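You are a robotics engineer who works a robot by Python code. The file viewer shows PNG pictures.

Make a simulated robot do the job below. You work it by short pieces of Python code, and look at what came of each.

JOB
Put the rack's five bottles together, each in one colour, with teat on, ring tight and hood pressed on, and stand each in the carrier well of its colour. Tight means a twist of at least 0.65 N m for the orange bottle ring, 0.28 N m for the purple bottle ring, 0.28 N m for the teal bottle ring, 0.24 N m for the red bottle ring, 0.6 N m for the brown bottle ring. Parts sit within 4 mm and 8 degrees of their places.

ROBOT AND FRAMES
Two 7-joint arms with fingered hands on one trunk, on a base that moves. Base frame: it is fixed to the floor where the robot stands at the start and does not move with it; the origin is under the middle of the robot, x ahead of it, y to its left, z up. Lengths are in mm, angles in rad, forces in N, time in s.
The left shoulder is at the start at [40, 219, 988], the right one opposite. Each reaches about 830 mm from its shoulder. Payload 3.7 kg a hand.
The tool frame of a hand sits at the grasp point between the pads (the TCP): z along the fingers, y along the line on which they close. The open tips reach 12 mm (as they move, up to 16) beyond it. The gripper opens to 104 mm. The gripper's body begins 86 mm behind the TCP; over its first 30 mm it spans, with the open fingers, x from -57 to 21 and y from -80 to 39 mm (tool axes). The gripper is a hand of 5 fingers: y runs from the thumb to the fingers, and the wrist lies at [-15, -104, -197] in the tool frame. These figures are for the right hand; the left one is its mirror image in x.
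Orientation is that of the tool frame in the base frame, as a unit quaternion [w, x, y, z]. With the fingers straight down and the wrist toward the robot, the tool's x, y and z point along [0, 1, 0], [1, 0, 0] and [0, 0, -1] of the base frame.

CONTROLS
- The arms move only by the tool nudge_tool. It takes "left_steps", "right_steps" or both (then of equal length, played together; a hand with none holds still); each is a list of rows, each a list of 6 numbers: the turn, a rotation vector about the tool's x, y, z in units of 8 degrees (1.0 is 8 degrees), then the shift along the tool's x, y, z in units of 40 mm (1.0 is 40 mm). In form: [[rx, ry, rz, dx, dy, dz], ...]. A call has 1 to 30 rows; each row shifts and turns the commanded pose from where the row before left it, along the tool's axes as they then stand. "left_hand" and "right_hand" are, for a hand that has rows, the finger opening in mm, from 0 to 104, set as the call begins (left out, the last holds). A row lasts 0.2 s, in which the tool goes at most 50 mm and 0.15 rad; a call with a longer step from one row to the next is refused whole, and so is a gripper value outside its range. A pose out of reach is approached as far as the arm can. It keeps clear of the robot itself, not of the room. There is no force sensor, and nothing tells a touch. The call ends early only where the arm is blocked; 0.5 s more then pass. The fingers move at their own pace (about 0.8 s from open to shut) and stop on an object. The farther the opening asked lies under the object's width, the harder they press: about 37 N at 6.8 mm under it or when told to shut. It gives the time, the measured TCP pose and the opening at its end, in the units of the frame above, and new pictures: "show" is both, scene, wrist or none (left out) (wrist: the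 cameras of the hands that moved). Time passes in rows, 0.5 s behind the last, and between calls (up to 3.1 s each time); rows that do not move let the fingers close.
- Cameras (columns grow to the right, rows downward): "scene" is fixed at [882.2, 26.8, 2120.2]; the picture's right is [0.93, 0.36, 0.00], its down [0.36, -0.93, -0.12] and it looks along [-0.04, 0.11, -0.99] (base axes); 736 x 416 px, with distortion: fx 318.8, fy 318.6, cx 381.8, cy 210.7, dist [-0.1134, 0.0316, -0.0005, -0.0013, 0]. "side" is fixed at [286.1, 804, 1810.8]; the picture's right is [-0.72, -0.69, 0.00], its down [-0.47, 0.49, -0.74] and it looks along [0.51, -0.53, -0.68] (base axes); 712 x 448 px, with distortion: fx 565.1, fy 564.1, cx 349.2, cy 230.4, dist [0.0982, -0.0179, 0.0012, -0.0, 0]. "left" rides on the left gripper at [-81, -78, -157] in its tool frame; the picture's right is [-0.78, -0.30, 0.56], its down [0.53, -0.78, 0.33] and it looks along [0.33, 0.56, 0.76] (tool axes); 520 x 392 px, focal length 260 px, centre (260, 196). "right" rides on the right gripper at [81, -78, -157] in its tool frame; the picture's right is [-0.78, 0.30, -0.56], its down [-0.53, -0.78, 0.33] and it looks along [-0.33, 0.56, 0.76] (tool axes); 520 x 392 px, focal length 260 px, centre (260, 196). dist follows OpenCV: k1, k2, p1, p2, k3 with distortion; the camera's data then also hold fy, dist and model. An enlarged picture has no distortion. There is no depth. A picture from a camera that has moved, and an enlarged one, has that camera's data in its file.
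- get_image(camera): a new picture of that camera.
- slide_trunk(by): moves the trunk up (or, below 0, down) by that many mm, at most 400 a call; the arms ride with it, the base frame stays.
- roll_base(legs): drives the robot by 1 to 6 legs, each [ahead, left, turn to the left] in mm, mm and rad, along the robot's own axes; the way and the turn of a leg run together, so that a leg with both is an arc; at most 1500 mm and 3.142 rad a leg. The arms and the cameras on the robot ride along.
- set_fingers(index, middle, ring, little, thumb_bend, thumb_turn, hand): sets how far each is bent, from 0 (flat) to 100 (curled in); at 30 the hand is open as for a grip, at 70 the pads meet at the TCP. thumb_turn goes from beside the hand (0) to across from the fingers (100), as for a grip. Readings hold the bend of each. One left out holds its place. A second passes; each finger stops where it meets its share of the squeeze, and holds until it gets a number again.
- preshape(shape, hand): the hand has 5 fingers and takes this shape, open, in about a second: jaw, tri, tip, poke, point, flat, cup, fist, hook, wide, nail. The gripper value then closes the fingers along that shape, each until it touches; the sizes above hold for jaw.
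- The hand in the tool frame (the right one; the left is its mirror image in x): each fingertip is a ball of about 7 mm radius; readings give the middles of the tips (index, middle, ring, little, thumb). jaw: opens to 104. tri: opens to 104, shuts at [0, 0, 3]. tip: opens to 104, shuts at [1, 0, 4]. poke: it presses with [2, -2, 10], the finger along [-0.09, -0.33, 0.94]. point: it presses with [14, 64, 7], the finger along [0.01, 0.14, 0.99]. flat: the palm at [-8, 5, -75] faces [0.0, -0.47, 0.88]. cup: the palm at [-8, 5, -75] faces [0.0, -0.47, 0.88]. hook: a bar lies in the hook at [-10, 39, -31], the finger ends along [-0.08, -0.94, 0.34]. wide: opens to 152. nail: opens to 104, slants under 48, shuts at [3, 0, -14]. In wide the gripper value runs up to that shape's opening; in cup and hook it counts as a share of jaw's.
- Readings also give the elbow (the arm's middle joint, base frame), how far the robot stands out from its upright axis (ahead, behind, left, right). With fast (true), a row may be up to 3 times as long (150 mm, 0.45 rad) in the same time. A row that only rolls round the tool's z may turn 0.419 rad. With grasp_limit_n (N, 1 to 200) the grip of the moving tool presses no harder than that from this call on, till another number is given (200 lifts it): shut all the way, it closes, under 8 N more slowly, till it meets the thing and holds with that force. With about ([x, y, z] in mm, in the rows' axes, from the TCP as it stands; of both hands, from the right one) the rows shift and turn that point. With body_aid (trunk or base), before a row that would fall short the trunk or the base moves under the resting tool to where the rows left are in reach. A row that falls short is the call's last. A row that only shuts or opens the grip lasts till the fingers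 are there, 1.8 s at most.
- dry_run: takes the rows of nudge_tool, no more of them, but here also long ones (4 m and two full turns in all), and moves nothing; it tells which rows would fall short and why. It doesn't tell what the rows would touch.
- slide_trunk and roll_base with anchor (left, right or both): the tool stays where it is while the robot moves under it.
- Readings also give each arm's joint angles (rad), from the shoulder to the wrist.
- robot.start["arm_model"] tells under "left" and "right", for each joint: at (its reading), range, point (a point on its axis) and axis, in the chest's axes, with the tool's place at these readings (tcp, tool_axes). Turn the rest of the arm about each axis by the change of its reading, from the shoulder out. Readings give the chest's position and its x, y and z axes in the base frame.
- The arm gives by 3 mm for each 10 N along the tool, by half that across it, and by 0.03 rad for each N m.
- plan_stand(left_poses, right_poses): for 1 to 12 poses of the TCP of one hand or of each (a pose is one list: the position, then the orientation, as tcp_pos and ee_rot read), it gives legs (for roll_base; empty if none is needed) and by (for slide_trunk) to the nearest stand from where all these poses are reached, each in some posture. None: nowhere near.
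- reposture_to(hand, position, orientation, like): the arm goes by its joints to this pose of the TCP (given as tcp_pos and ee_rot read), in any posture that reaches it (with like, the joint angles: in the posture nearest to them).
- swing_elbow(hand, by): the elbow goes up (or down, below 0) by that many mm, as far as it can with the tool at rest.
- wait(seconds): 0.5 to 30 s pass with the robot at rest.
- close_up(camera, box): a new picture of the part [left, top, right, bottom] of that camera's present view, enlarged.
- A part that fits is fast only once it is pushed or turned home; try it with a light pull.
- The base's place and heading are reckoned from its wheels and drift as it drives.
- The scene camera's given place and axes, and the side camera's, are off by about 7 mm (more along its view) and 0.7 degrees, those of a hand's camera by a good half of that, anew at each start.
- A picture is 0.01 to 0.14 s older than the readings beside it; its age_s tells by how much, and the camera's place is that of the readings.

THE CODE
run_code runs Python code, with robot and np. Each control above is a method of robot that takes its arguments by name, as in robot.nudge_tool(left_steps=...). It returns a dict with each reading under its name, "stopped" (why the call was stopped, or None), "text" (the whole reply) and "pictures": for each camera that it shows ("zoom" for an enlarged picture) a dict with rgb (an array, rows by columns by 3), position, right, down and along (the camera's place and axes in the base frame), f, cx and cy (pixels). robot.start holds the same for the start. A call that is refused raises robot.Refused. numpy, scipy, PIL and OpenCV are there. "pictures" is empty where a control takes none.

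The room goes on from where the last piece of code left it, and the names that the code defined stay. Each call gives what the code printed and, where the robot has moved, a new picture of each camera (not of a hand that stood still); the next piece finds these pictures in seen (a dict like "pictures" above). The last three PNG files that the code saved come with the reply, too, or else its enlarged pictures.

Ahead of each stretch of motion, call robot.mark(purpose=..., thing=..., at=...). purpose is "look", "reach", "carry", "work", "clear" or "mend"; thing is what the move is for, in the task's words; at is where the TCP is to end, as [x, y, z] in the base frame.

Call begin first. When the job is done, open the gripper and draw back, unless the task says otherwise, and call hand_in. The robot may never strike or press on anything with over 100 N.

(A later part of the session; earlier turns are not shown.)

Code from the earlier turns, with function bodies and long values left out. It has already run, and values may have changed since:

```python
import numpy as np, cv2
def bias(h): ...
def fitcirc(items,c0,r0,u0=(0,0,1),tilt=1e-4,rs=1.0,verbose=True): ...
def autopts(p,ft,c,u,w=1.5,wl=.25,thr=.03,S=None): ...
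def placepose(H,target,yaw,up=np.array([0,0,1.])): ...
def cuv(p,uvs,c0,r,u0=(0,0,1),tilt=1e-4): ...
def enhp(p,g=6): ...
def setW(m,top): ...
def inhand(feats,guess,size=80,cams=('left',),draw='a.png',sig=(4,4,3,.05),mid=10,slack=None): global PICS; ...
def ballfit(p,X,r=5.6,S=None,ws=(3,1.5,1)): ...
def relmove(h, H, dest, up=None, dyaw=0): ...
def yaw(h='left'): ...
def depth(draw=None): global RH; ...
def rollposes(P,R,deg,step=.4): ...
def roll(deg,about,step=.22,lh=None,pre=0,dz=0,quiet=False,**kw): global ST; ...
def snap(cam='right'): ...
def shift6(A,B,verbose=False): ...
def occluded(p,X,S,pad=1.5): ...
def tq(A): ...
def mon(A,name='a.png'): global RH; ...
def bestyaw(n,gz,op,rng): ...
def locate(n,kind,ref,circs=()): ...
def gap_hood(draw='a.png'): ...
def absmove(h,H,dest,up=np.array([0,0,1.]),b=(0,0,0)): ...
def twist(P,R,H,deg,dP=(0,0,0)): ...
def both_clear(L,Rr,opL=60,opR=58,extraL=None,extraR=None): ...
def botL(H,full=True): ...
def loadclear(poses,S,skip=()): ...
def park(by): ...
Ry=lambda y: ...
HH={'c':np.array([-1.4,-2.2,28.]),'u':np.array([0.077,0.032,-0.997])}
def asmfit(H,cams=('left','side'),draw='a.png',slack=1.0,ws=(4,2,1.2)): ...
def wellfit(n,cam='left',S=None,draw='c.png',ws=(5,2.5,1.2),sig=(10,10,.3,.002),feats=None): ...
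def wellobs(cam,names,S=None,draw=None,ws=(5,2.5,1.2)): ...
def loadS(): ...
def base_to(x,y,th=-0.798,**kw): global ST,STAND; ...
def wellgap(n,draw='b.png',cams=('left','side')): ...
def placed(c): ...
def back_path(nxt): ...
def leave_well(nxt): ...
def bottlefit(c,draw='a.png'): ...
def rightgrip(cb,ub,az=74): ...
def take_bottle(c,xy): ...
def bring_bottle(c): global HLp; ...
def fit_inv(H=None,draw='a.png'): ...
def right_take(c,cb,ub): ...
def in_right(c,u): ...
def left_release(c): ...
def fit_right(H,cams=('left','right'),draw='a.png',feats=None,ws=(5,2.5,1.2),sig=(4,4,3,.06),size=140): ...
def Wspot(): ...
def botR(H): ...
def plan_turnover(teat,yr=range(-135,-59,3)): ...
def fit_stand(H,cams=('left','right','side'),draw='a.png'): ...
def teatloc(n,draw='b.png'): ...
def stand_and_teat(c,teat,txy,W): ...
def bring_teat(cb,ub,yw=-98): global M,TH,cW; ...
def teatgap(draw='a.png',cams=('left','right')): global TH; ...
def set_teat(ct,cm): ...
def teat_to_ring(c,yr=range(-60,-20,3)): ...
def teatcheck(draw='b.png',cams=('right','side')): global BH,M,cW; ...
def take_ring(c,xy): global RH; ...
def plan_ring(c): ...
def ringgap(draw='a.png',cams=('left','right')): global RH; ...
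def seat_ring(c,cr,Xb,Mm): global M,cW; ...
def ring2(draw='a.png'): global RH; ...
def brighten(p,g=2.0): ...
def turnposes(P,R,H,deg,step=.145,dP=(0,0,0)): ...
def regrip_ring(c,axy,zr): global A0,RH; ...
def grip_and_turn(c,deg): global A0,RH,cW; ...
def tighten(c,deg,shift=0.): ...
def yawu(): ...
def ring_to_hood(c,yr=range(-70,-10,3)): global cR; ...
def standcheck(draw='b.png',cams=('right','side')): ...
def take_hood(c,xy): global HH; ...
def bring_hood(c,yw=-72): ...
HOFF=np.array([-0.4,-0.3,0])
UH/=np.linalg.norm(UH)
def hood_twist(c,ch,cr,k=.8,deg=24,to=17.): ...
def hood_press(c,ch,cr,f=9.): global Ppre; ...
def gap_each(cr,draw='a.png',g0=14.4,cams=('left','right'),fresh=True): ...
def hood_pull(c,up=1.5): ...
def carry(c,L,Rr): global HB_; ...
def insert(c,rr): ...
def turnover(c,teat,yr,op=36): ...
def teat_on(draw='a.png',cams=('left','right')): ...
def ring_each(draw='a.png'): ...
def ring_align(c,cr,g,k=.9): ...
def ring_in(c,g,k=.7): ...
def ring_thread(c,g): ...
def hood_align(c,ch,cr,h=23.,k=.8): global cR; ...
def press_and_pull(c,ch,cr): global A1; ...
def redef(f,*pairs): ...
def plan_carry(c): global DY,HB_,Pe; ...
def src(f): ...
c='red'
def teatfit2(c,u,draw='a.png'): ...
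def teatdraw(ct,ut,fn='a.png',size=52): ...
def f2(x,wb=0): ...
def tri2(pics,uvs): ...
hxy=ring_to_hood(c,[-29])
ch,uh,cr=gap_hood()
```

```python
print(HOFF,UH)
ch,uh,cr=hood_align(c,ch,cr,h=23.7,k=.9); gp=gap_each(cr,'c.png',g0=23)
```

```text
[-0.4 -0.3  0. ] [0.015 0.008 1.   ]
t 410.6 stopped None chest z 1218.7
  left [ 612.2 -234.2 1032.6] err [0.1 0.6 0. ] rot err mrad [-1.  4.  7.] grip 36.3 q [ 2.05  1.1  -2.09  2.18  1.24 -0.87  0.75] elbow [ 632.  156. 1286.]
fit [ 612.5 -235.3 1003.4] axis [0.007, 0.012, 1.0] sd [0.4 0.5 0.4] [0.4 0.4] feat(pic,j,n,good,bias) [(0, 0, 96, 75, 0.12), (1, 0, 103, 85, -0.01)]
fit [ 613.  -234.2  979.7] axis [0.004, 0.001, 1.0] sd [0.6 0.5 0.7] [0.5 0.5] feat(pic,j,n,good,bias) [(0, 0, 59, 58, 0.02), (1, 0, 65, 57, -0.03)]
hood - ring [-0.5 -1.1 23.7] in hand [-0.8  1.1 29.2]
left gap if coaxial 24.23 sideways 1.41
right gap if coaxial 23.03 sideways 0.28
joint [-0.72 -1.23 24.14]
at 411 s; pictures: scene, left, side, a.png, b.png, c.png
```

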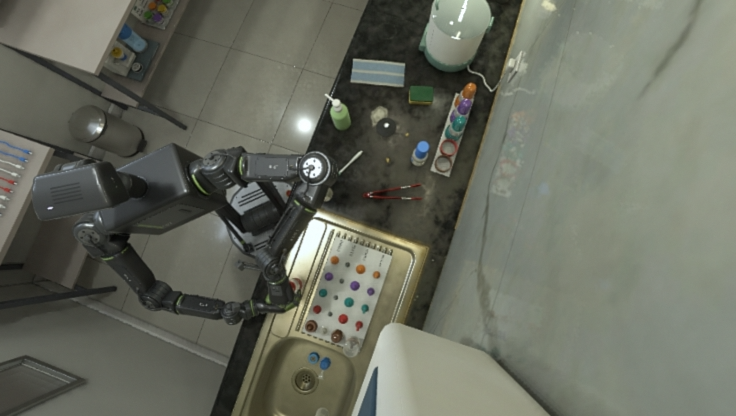

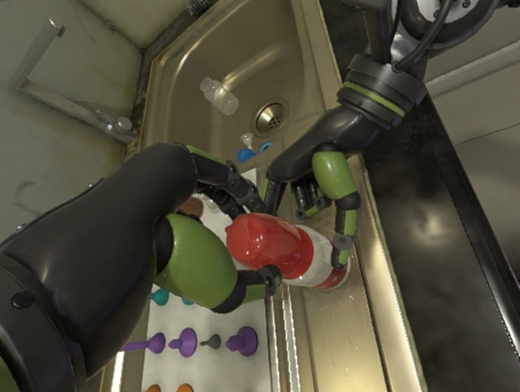

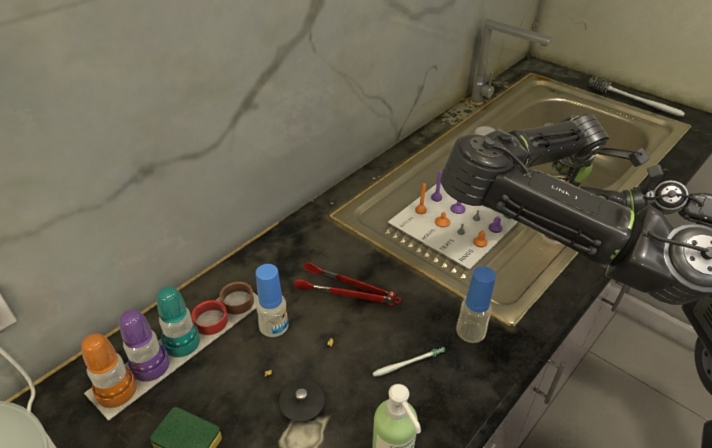

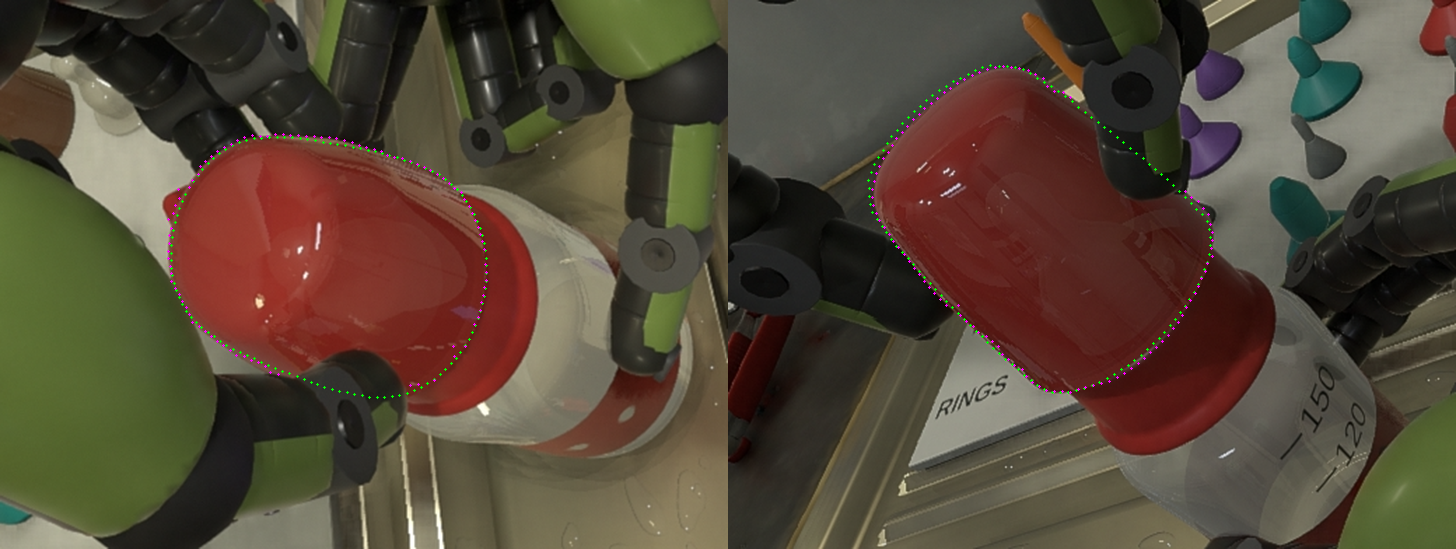

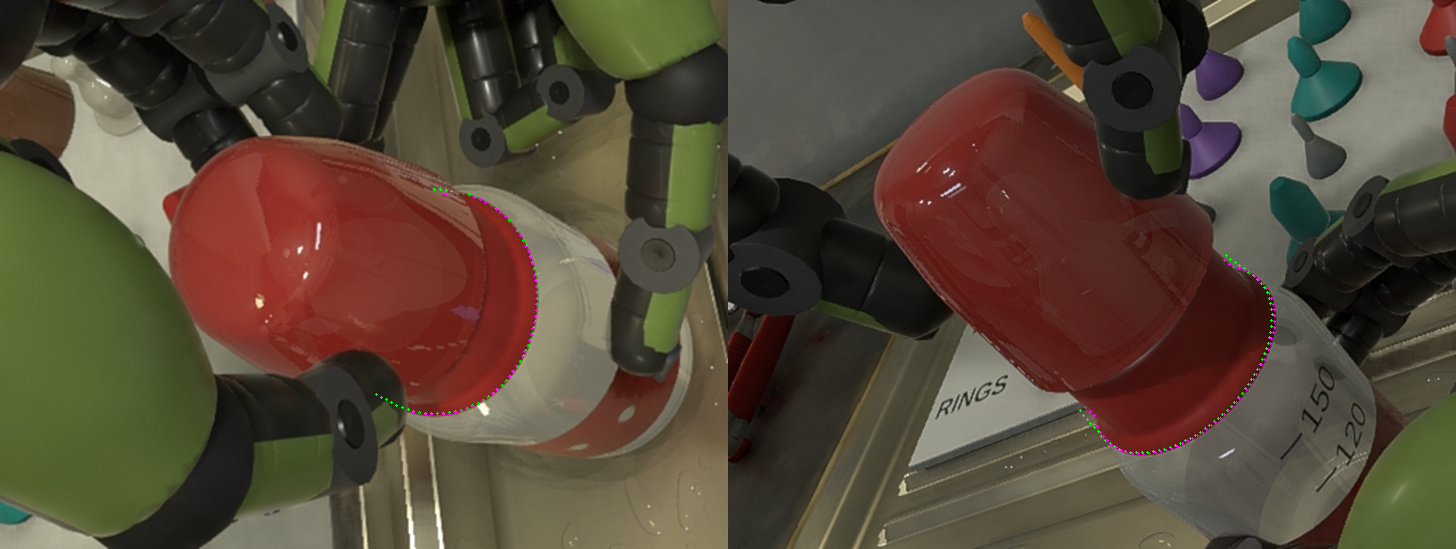

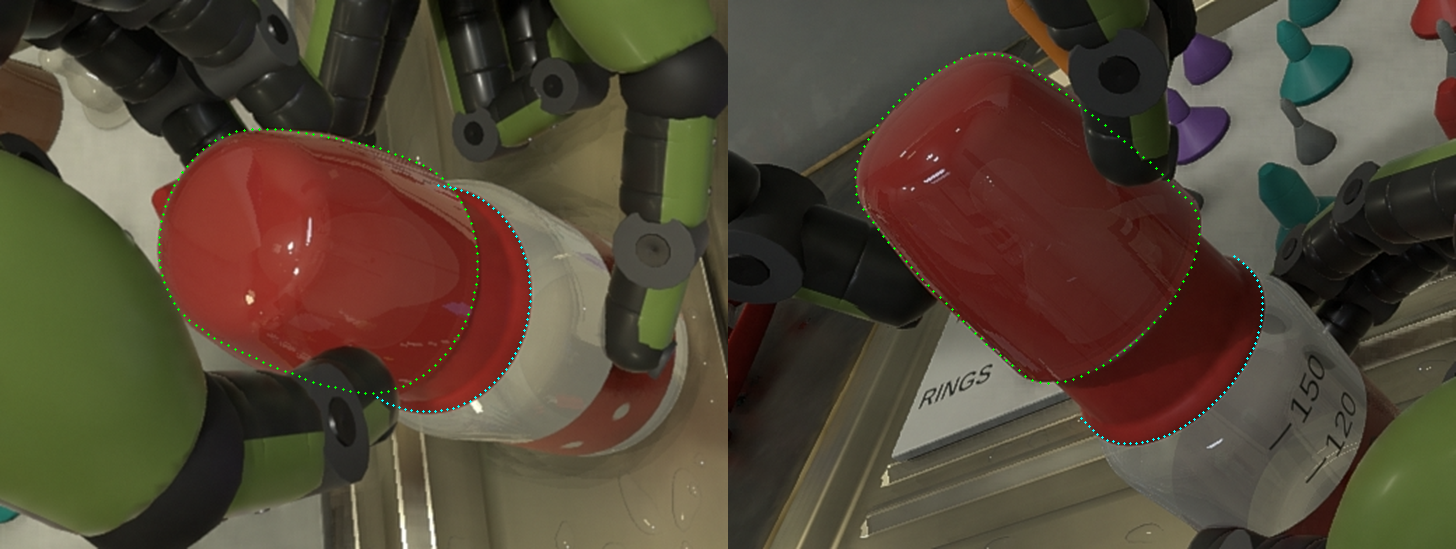

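```python
HH['c'][:2]=[-1.1,0.2]
ch,uh,cr=hood_twist(c,ch,cr,k=1.0)
```

```text
t 413.0 stopped None chest z 1218.4
  left [ 613.1 -233.1 1025.8] err [ 0.7  1.1 -0. ] rot err mrad [-1. -0. -1.] grip 35.9 q [ 2.01  1.13 -2.08  2.05  1.67 -0.74 -0.03] elbow [ 636.  164. 1275.]
  right [ 611.7 -238.1  946.5] err [-0.5  0.5  0.6] rot err mrad [ 0. -2.  4.] grip 41.3 q [ 0.85  0.17 -1.19  1.34 -1.47  0.5  -2.7 ] elbow [ 168. -441. 1016.]
fit [ 614.  -235.4  996.2] axis [0.004, 0.014, 1.0] sd [0.5 0.5 0.4] [0.5 0.5] feat(pic,j,n,good,bias) [(0, 0, 99, 76, 0.08), (1, 0, 91, 76, -0.02)]
fit [ 613.1 -234.6  979.8] axis [0.005, 0.002, 1.0] sd [0.5 0.5 0.7] [0.5 0.5] feat(pic,j,n,good,bias) [(0, 0, 56, 54, 0.03), (1, 0, 65, 57, -0.03)]
hood - ring [ 0.9 -0.7 16.5] in hand [ 0.3  2.1 29.6]
at 413 s; pictures: scene, left, side, a.png, b.png
```

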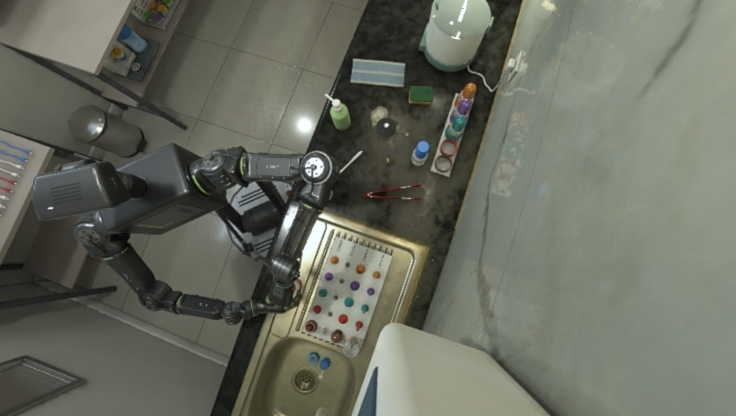

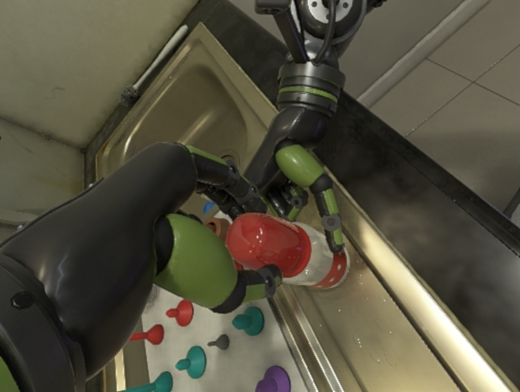

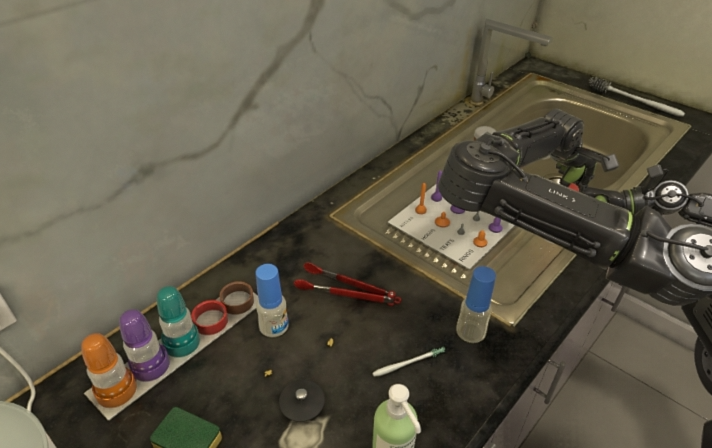

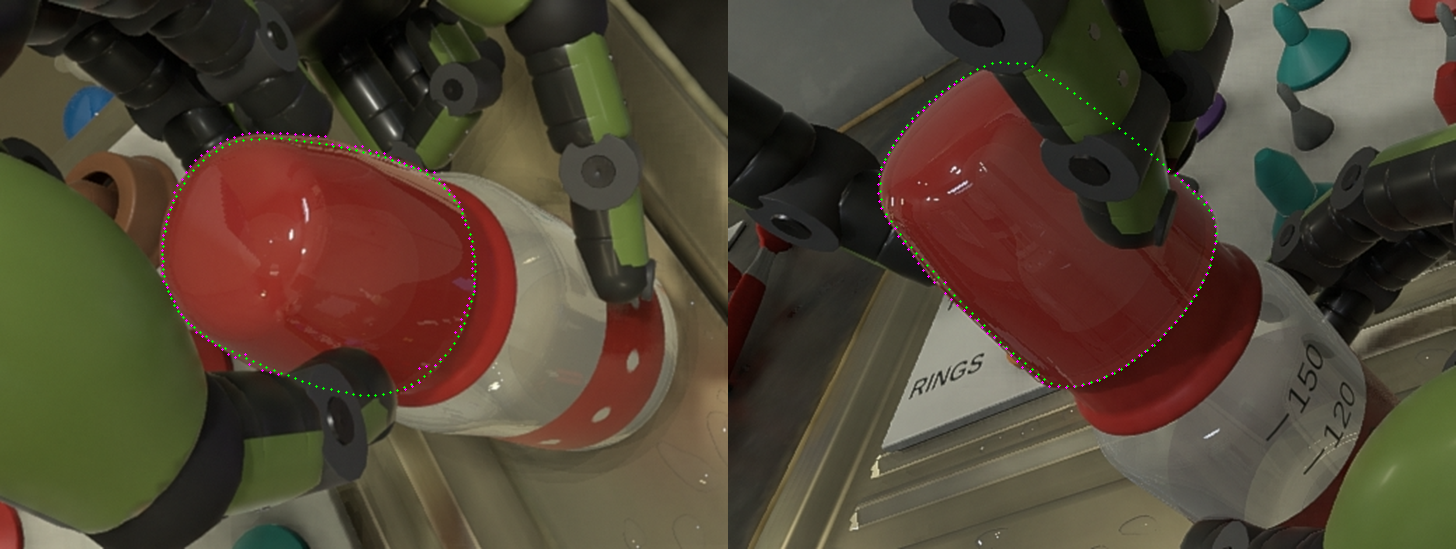

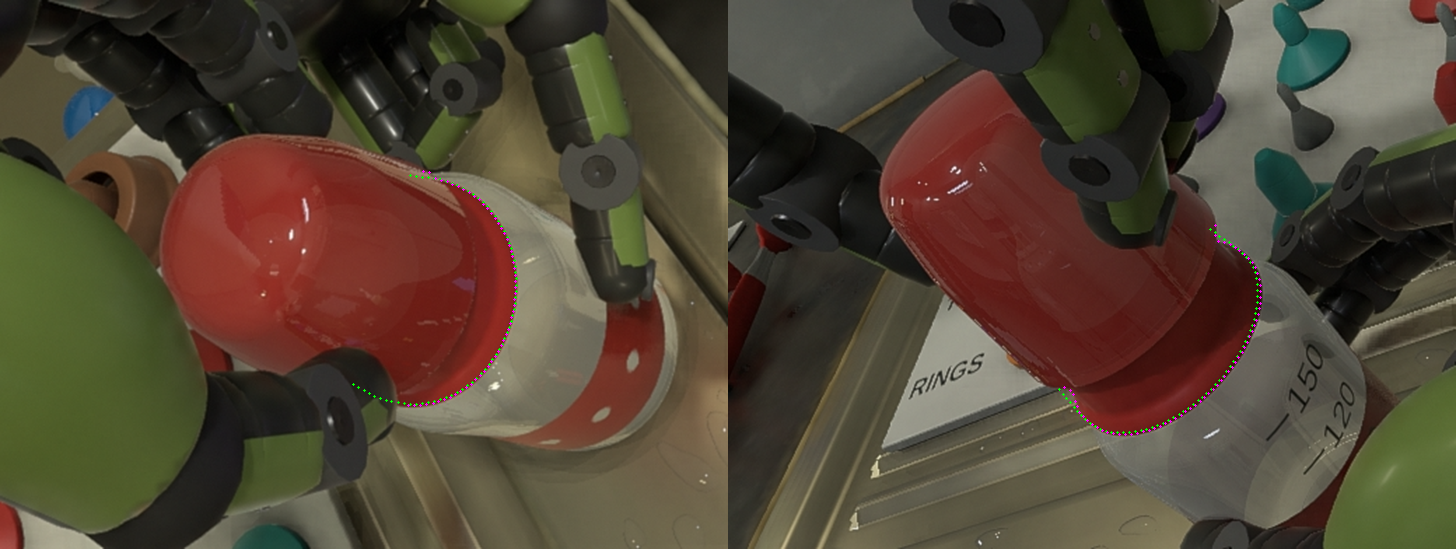

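```python
A1=snap(); z0=HH['c'][2]; b0=bias('left')[2]
ch,uh,cr=hood_press(c,ch,cr,12.5); gp=gap_each(cr,'c.png'); slip=z0-HH['c'][2]; print('slip %.1f'%slip, 'press N',(bias('left')[2]-b0)/.3)
```

```text
t 414.5 stopped None chest z 1219.9
  left [ 613.  -234.3 1021.2] err [ 0.6 -0.1 10. ] rot err mrad [-7. -2.  1.] grip 32.3 q [ 1.99  1.12 -2.08  2.04  1.66 -0.73 -0.03] elbow [ 636.  163. 1271.]
  right [ 611.2 -238.1  946.6] err [-1.   0.5  0.7] rot err mrad [-2. -2.  2.] grip 41.1 q [ 0.85  0.17 -1.19  1.33 -1.46  0.5  -2.71] elbow [ 171. -440. 1016.]
fit [ 612.6 -235.7  992.9] axis [0.01, 0.028, 1.0] sd [0.5 0.5 0.4] [0.5 0.5] feat(pic,j,n,good,bias) [(0, 0, 100, 74, 0.05), (1, 0, 91, 84, -0.01)]
fit [ 612.3 -234.5  979.5] axis [0.004, 0.002, 1.0] sd [0.5 0.5 0.7] [0.5 0.5] feat(pic,j,n,good,bias) [(0, 0, 55, 54, 0.04), (1, 0, 65, 59, -0.01)]
hood - ring [ 0.3 -1.2 13.5] in hand [-1.1  1.2 28.3]
left gap if coaxial 14.69 sideways 0.73
right gap if coaxial 14.17 sideways 0.07
joint [-0.5  -0.52 14.66]
slip 1.3 press N 33.280937298122055
at 415 s; pictures: scene, left, side, a.png, b.png, c.png
```

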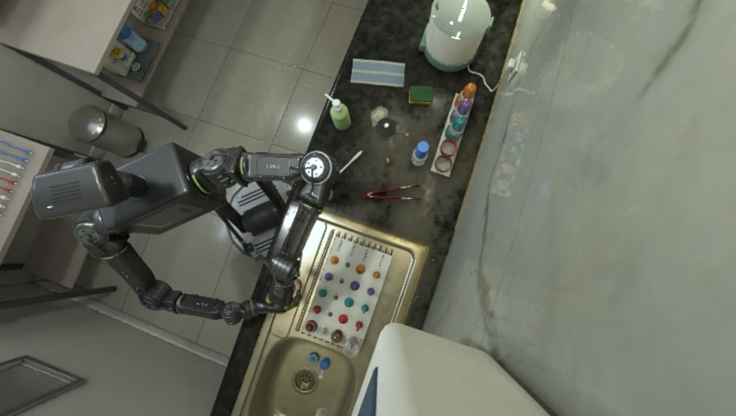

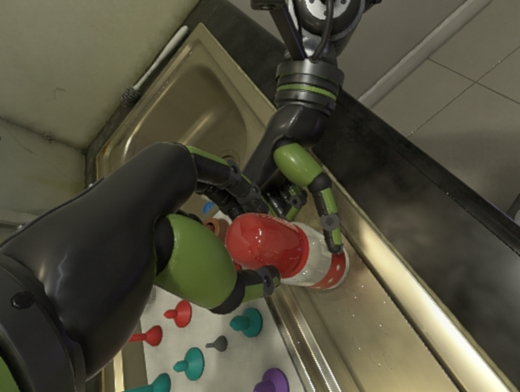

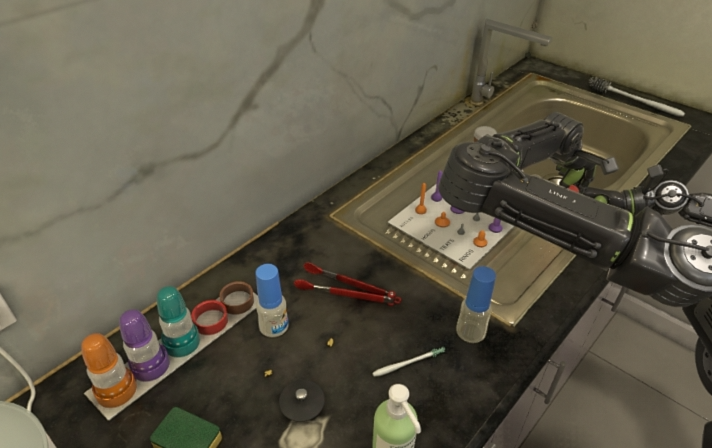

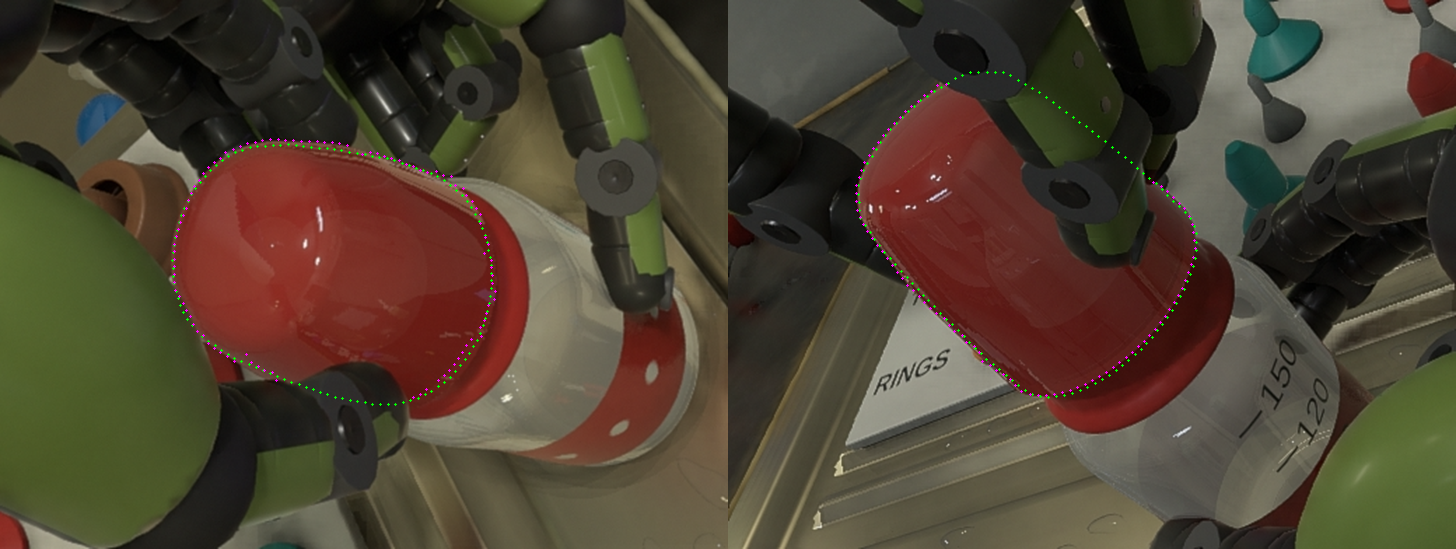

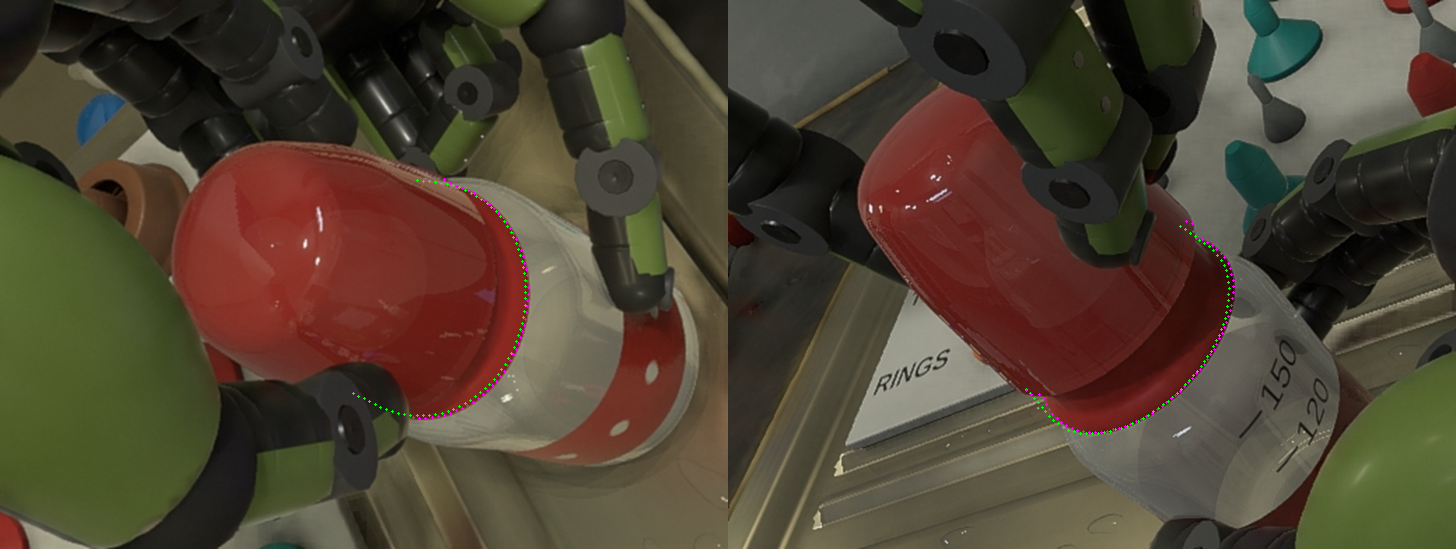

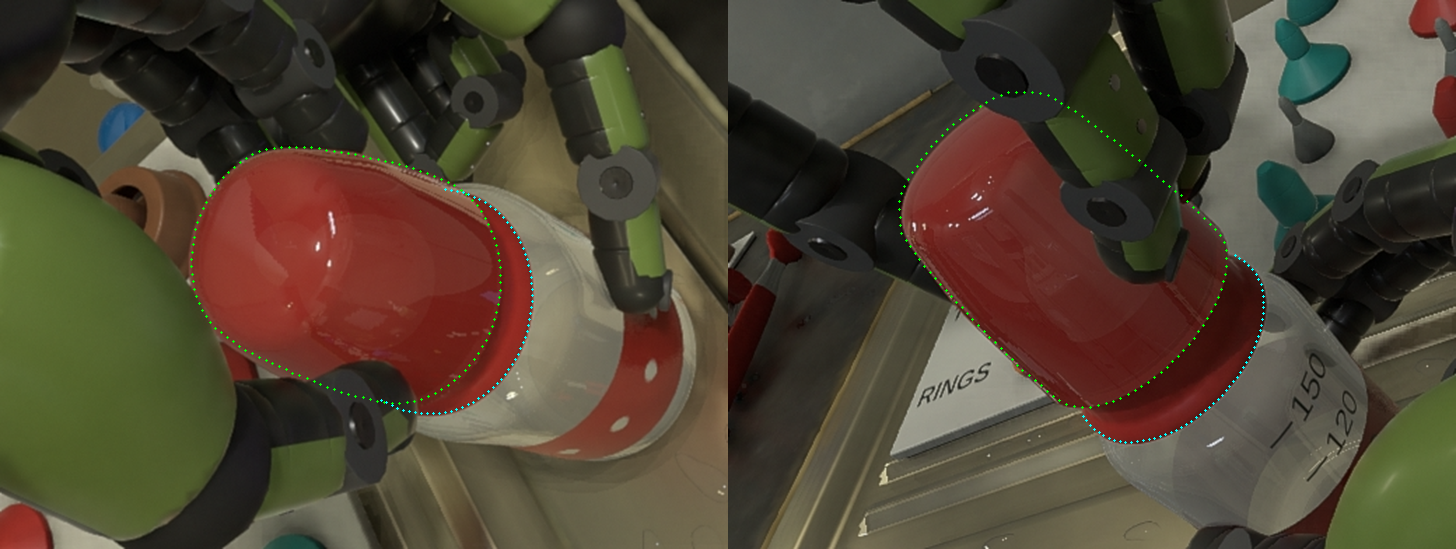

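```python
ch,uh,cr=hood_pull(c,0.8); print('pull about %.0f N'%((b0-bias('left')[2])/.3))
```

```text
t 415.8 stopped None chest z 1222.6
  left [ 613.6 -235.3 1023.4] err [ 1.2 -1.1 -1.1] rot err mrad [-1.  2.  1.] grip 31.1 q [ 2.    1.13 -2.09  2.05  1.66 -0.73 -0.03] elbow [ 638.  164. 1276.]
  right [ 611.6 -237.9  946.6] err [-0.6  0.7  0.7] rot err mrad [ 1. -0.  3.] grip 41.1 q [ 0.84  0.17 -1.19  1.33 -1.46  0.5  -2.72] elbow [ 171. -436. 1016.]
fit [ 613.  -235.2  993.8] axis [0.018, 0.032, 0.999] sd [0.5 0.5 0.4] [0.4 0.4] feat(pic,j,n,good,bias) [(0, 0, 102, 72, 0.03), (1, 0, 92, 85, -0.01)]
fit [ 613.1 -234.2  979.6] axis [0.004, 0.002, 1.0] sd [0.5 0.5 0.7] [0.5 0.5] feat(pic,j,n,good,bias) [(0, 0, 56, 55, 0.03), (1, 0, 65, 59, -0.01)]
hood - ring [-0.1 -1.1 14.2] in hand [-1.4 -0.1 29.6]
left gap if coaxial 15.27 sideways 0.59
right gap if coaxial 14.15 sideways -0.07
joint [-0.43 -0.51 14.76]
right gives [ 0.8   0.44  0.59 -0.02  0.25  0.07]
pull about 4 N
at 416 s; pictures: scene, side, a.png, b.png, c.png
```

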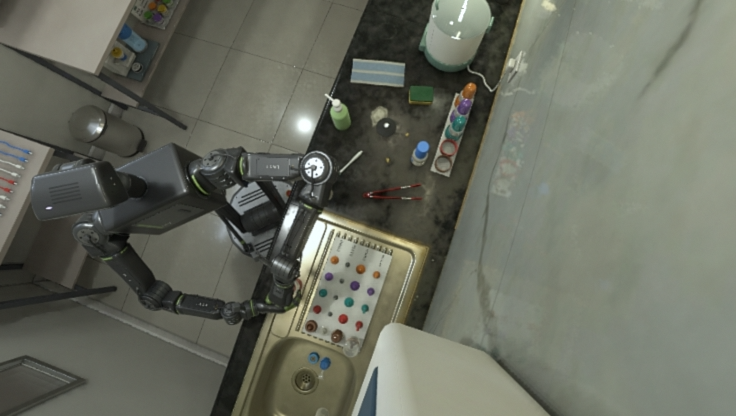

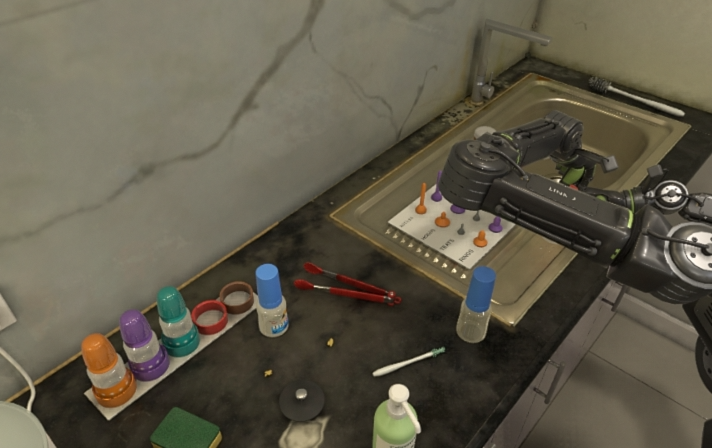

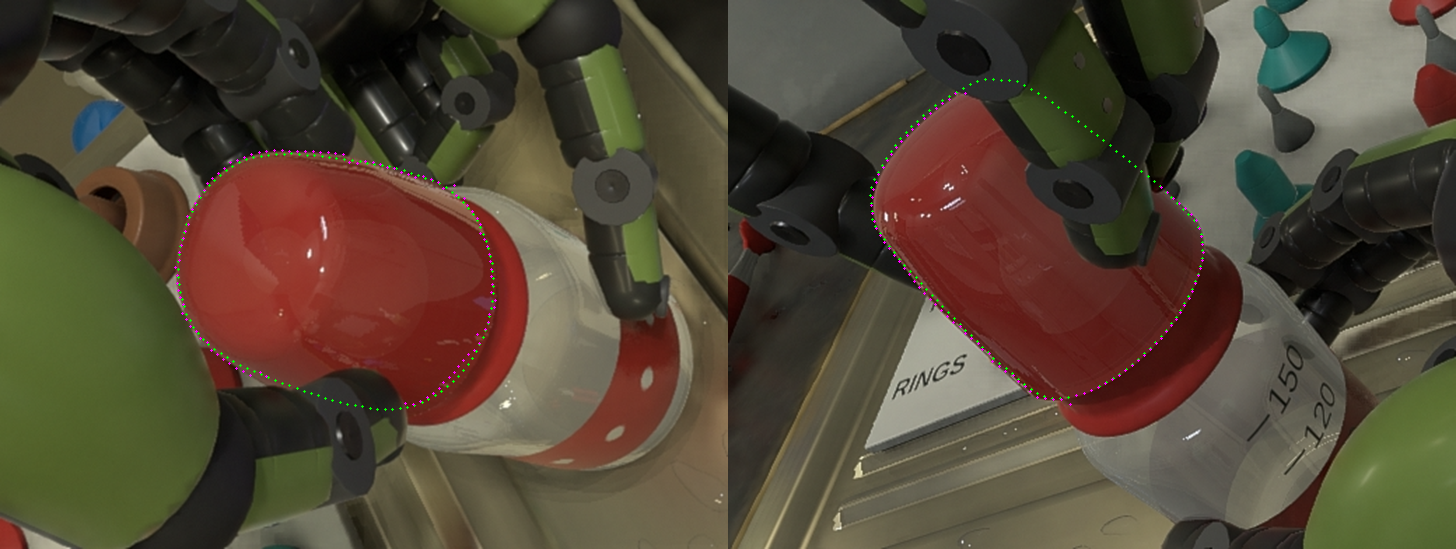

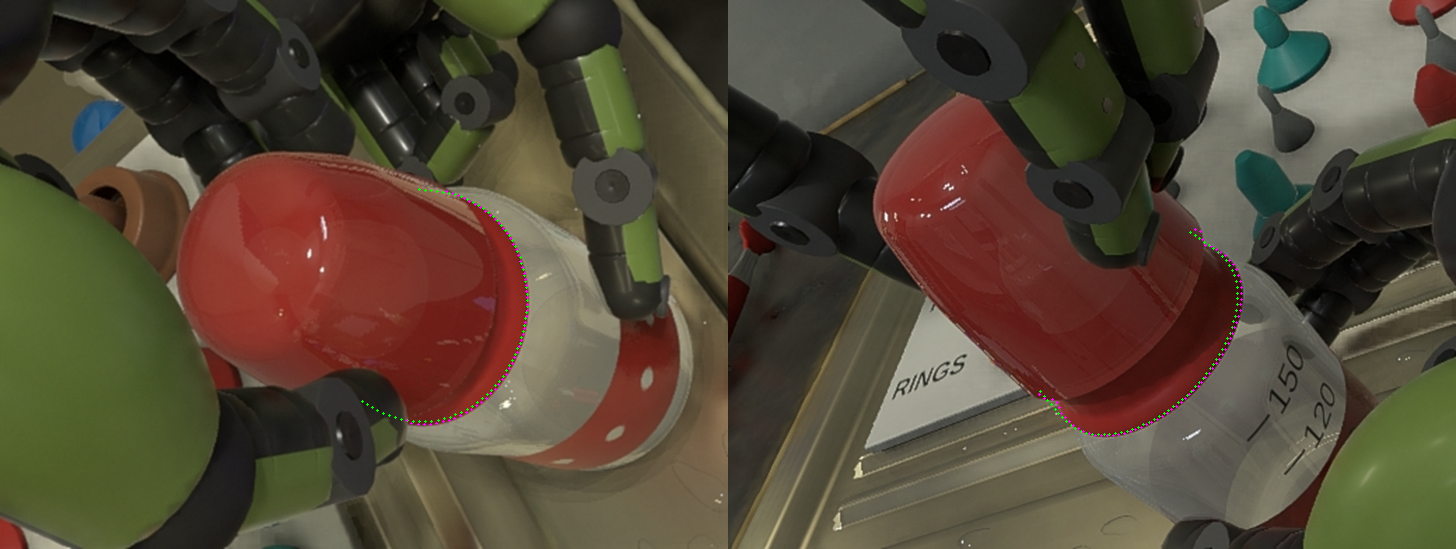

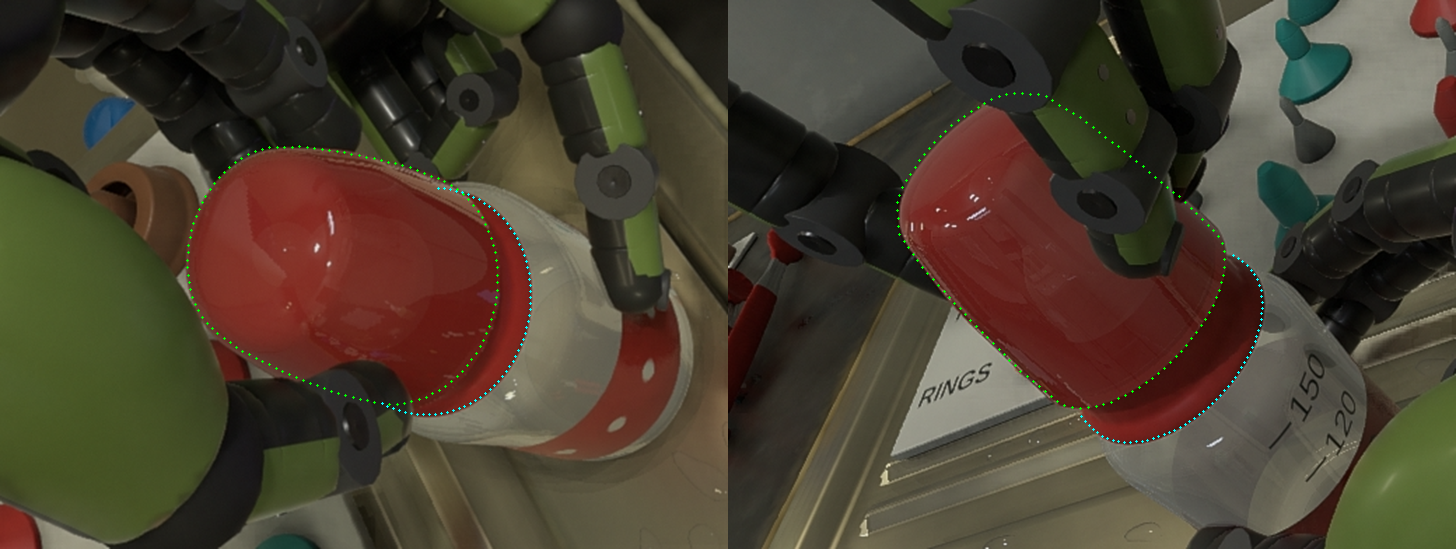

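```python
ch,uh,cr=hood_pull(c,2.6); print('pull about %.0f N'%((b0-bias('left')[2])/.3)); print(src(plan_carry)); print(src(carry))
```

```text
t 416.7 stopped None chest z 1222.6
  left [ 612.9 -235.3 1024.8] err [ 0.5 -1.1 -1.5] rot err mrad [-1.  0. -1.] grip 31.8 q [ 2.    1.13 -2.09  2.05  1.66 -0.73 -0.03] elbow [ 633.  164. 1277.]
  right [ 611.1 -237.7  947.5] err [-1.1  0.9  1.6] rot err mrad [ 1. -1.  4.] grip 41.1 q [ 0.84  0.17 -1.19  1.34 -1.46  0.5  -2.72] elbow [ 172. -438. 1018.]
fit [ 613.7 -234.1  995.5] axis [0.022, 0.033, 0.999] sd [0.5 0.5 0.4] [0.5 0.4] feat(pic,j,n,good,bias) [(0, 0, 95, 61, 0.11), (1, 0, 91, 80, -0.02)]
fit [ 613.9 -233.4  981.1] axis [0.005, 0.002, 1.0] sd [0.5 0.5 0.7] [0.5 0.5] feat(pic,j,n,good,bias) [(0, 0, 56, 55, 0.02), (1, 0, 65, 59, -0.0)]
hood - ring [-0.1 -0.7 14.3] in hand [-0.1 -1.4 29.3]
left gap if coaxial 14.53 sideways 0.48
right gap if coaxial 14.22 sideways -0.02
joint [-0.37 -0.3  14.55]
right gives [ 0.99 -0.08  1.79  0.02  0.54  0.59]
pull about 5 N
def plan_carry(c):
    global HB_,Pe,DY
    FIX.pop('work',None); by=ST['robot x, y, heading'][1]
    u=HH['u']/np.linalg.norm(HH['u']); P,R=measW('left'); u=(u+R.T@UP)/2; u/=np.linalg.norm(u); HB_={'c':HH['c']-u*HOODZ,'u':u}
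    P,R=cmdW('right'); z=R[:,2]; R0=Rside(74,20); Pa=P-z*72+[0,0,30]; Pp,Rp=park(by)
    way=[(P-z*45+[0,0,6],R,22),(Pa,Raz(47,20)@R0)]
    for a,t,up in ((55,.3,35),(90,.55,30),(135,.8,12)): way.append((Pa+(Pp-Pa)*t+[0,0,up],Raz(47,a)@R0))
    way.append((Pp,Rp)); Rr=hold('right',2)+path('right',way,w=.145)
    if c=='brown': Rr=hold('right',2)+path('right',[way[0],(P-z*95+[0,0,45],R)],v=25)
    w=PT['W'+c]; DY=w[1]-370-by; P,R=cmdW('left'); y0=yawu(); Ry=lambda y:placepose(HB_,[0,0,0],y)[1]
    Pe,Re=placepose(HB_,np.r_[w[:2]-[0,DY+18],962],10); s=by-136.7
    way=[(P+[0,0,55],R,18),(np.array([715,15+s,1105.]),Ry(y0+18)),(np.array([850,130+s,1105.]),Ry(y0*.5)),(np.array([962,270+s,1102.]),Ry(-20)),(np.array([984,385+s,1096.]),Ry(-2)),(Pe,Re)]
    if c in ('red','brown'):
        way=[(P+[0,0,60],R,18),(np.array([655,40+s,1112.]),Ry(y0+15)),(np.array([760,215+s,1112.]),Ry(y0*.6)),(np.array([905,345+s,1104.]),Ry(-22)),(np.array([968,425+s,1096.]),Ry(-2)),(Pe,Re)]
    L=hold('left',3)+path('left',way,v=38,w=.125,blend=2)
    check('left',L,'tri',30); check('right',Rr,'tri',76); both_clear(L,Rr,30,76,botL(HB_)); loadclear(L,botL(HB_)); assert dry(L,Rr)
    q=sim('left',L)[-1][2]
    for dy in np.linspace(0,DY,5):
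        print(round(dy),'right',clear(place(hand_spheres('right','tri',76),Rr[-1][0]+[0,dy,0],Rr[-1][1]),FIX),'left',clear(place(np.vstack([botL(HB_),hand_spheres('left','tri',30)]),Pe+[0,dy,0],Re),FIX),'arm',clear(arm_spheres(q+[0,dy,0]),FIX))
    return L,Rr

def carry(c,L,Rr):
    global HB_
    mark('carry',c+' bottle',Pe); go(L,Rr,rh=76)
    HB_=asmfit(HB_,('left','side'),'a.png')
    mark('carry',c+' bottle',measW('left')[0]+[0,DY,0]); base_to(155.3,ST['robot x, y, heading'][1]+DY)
at 417 s; pictures: scene, side, a.png, b.png, c.png
```

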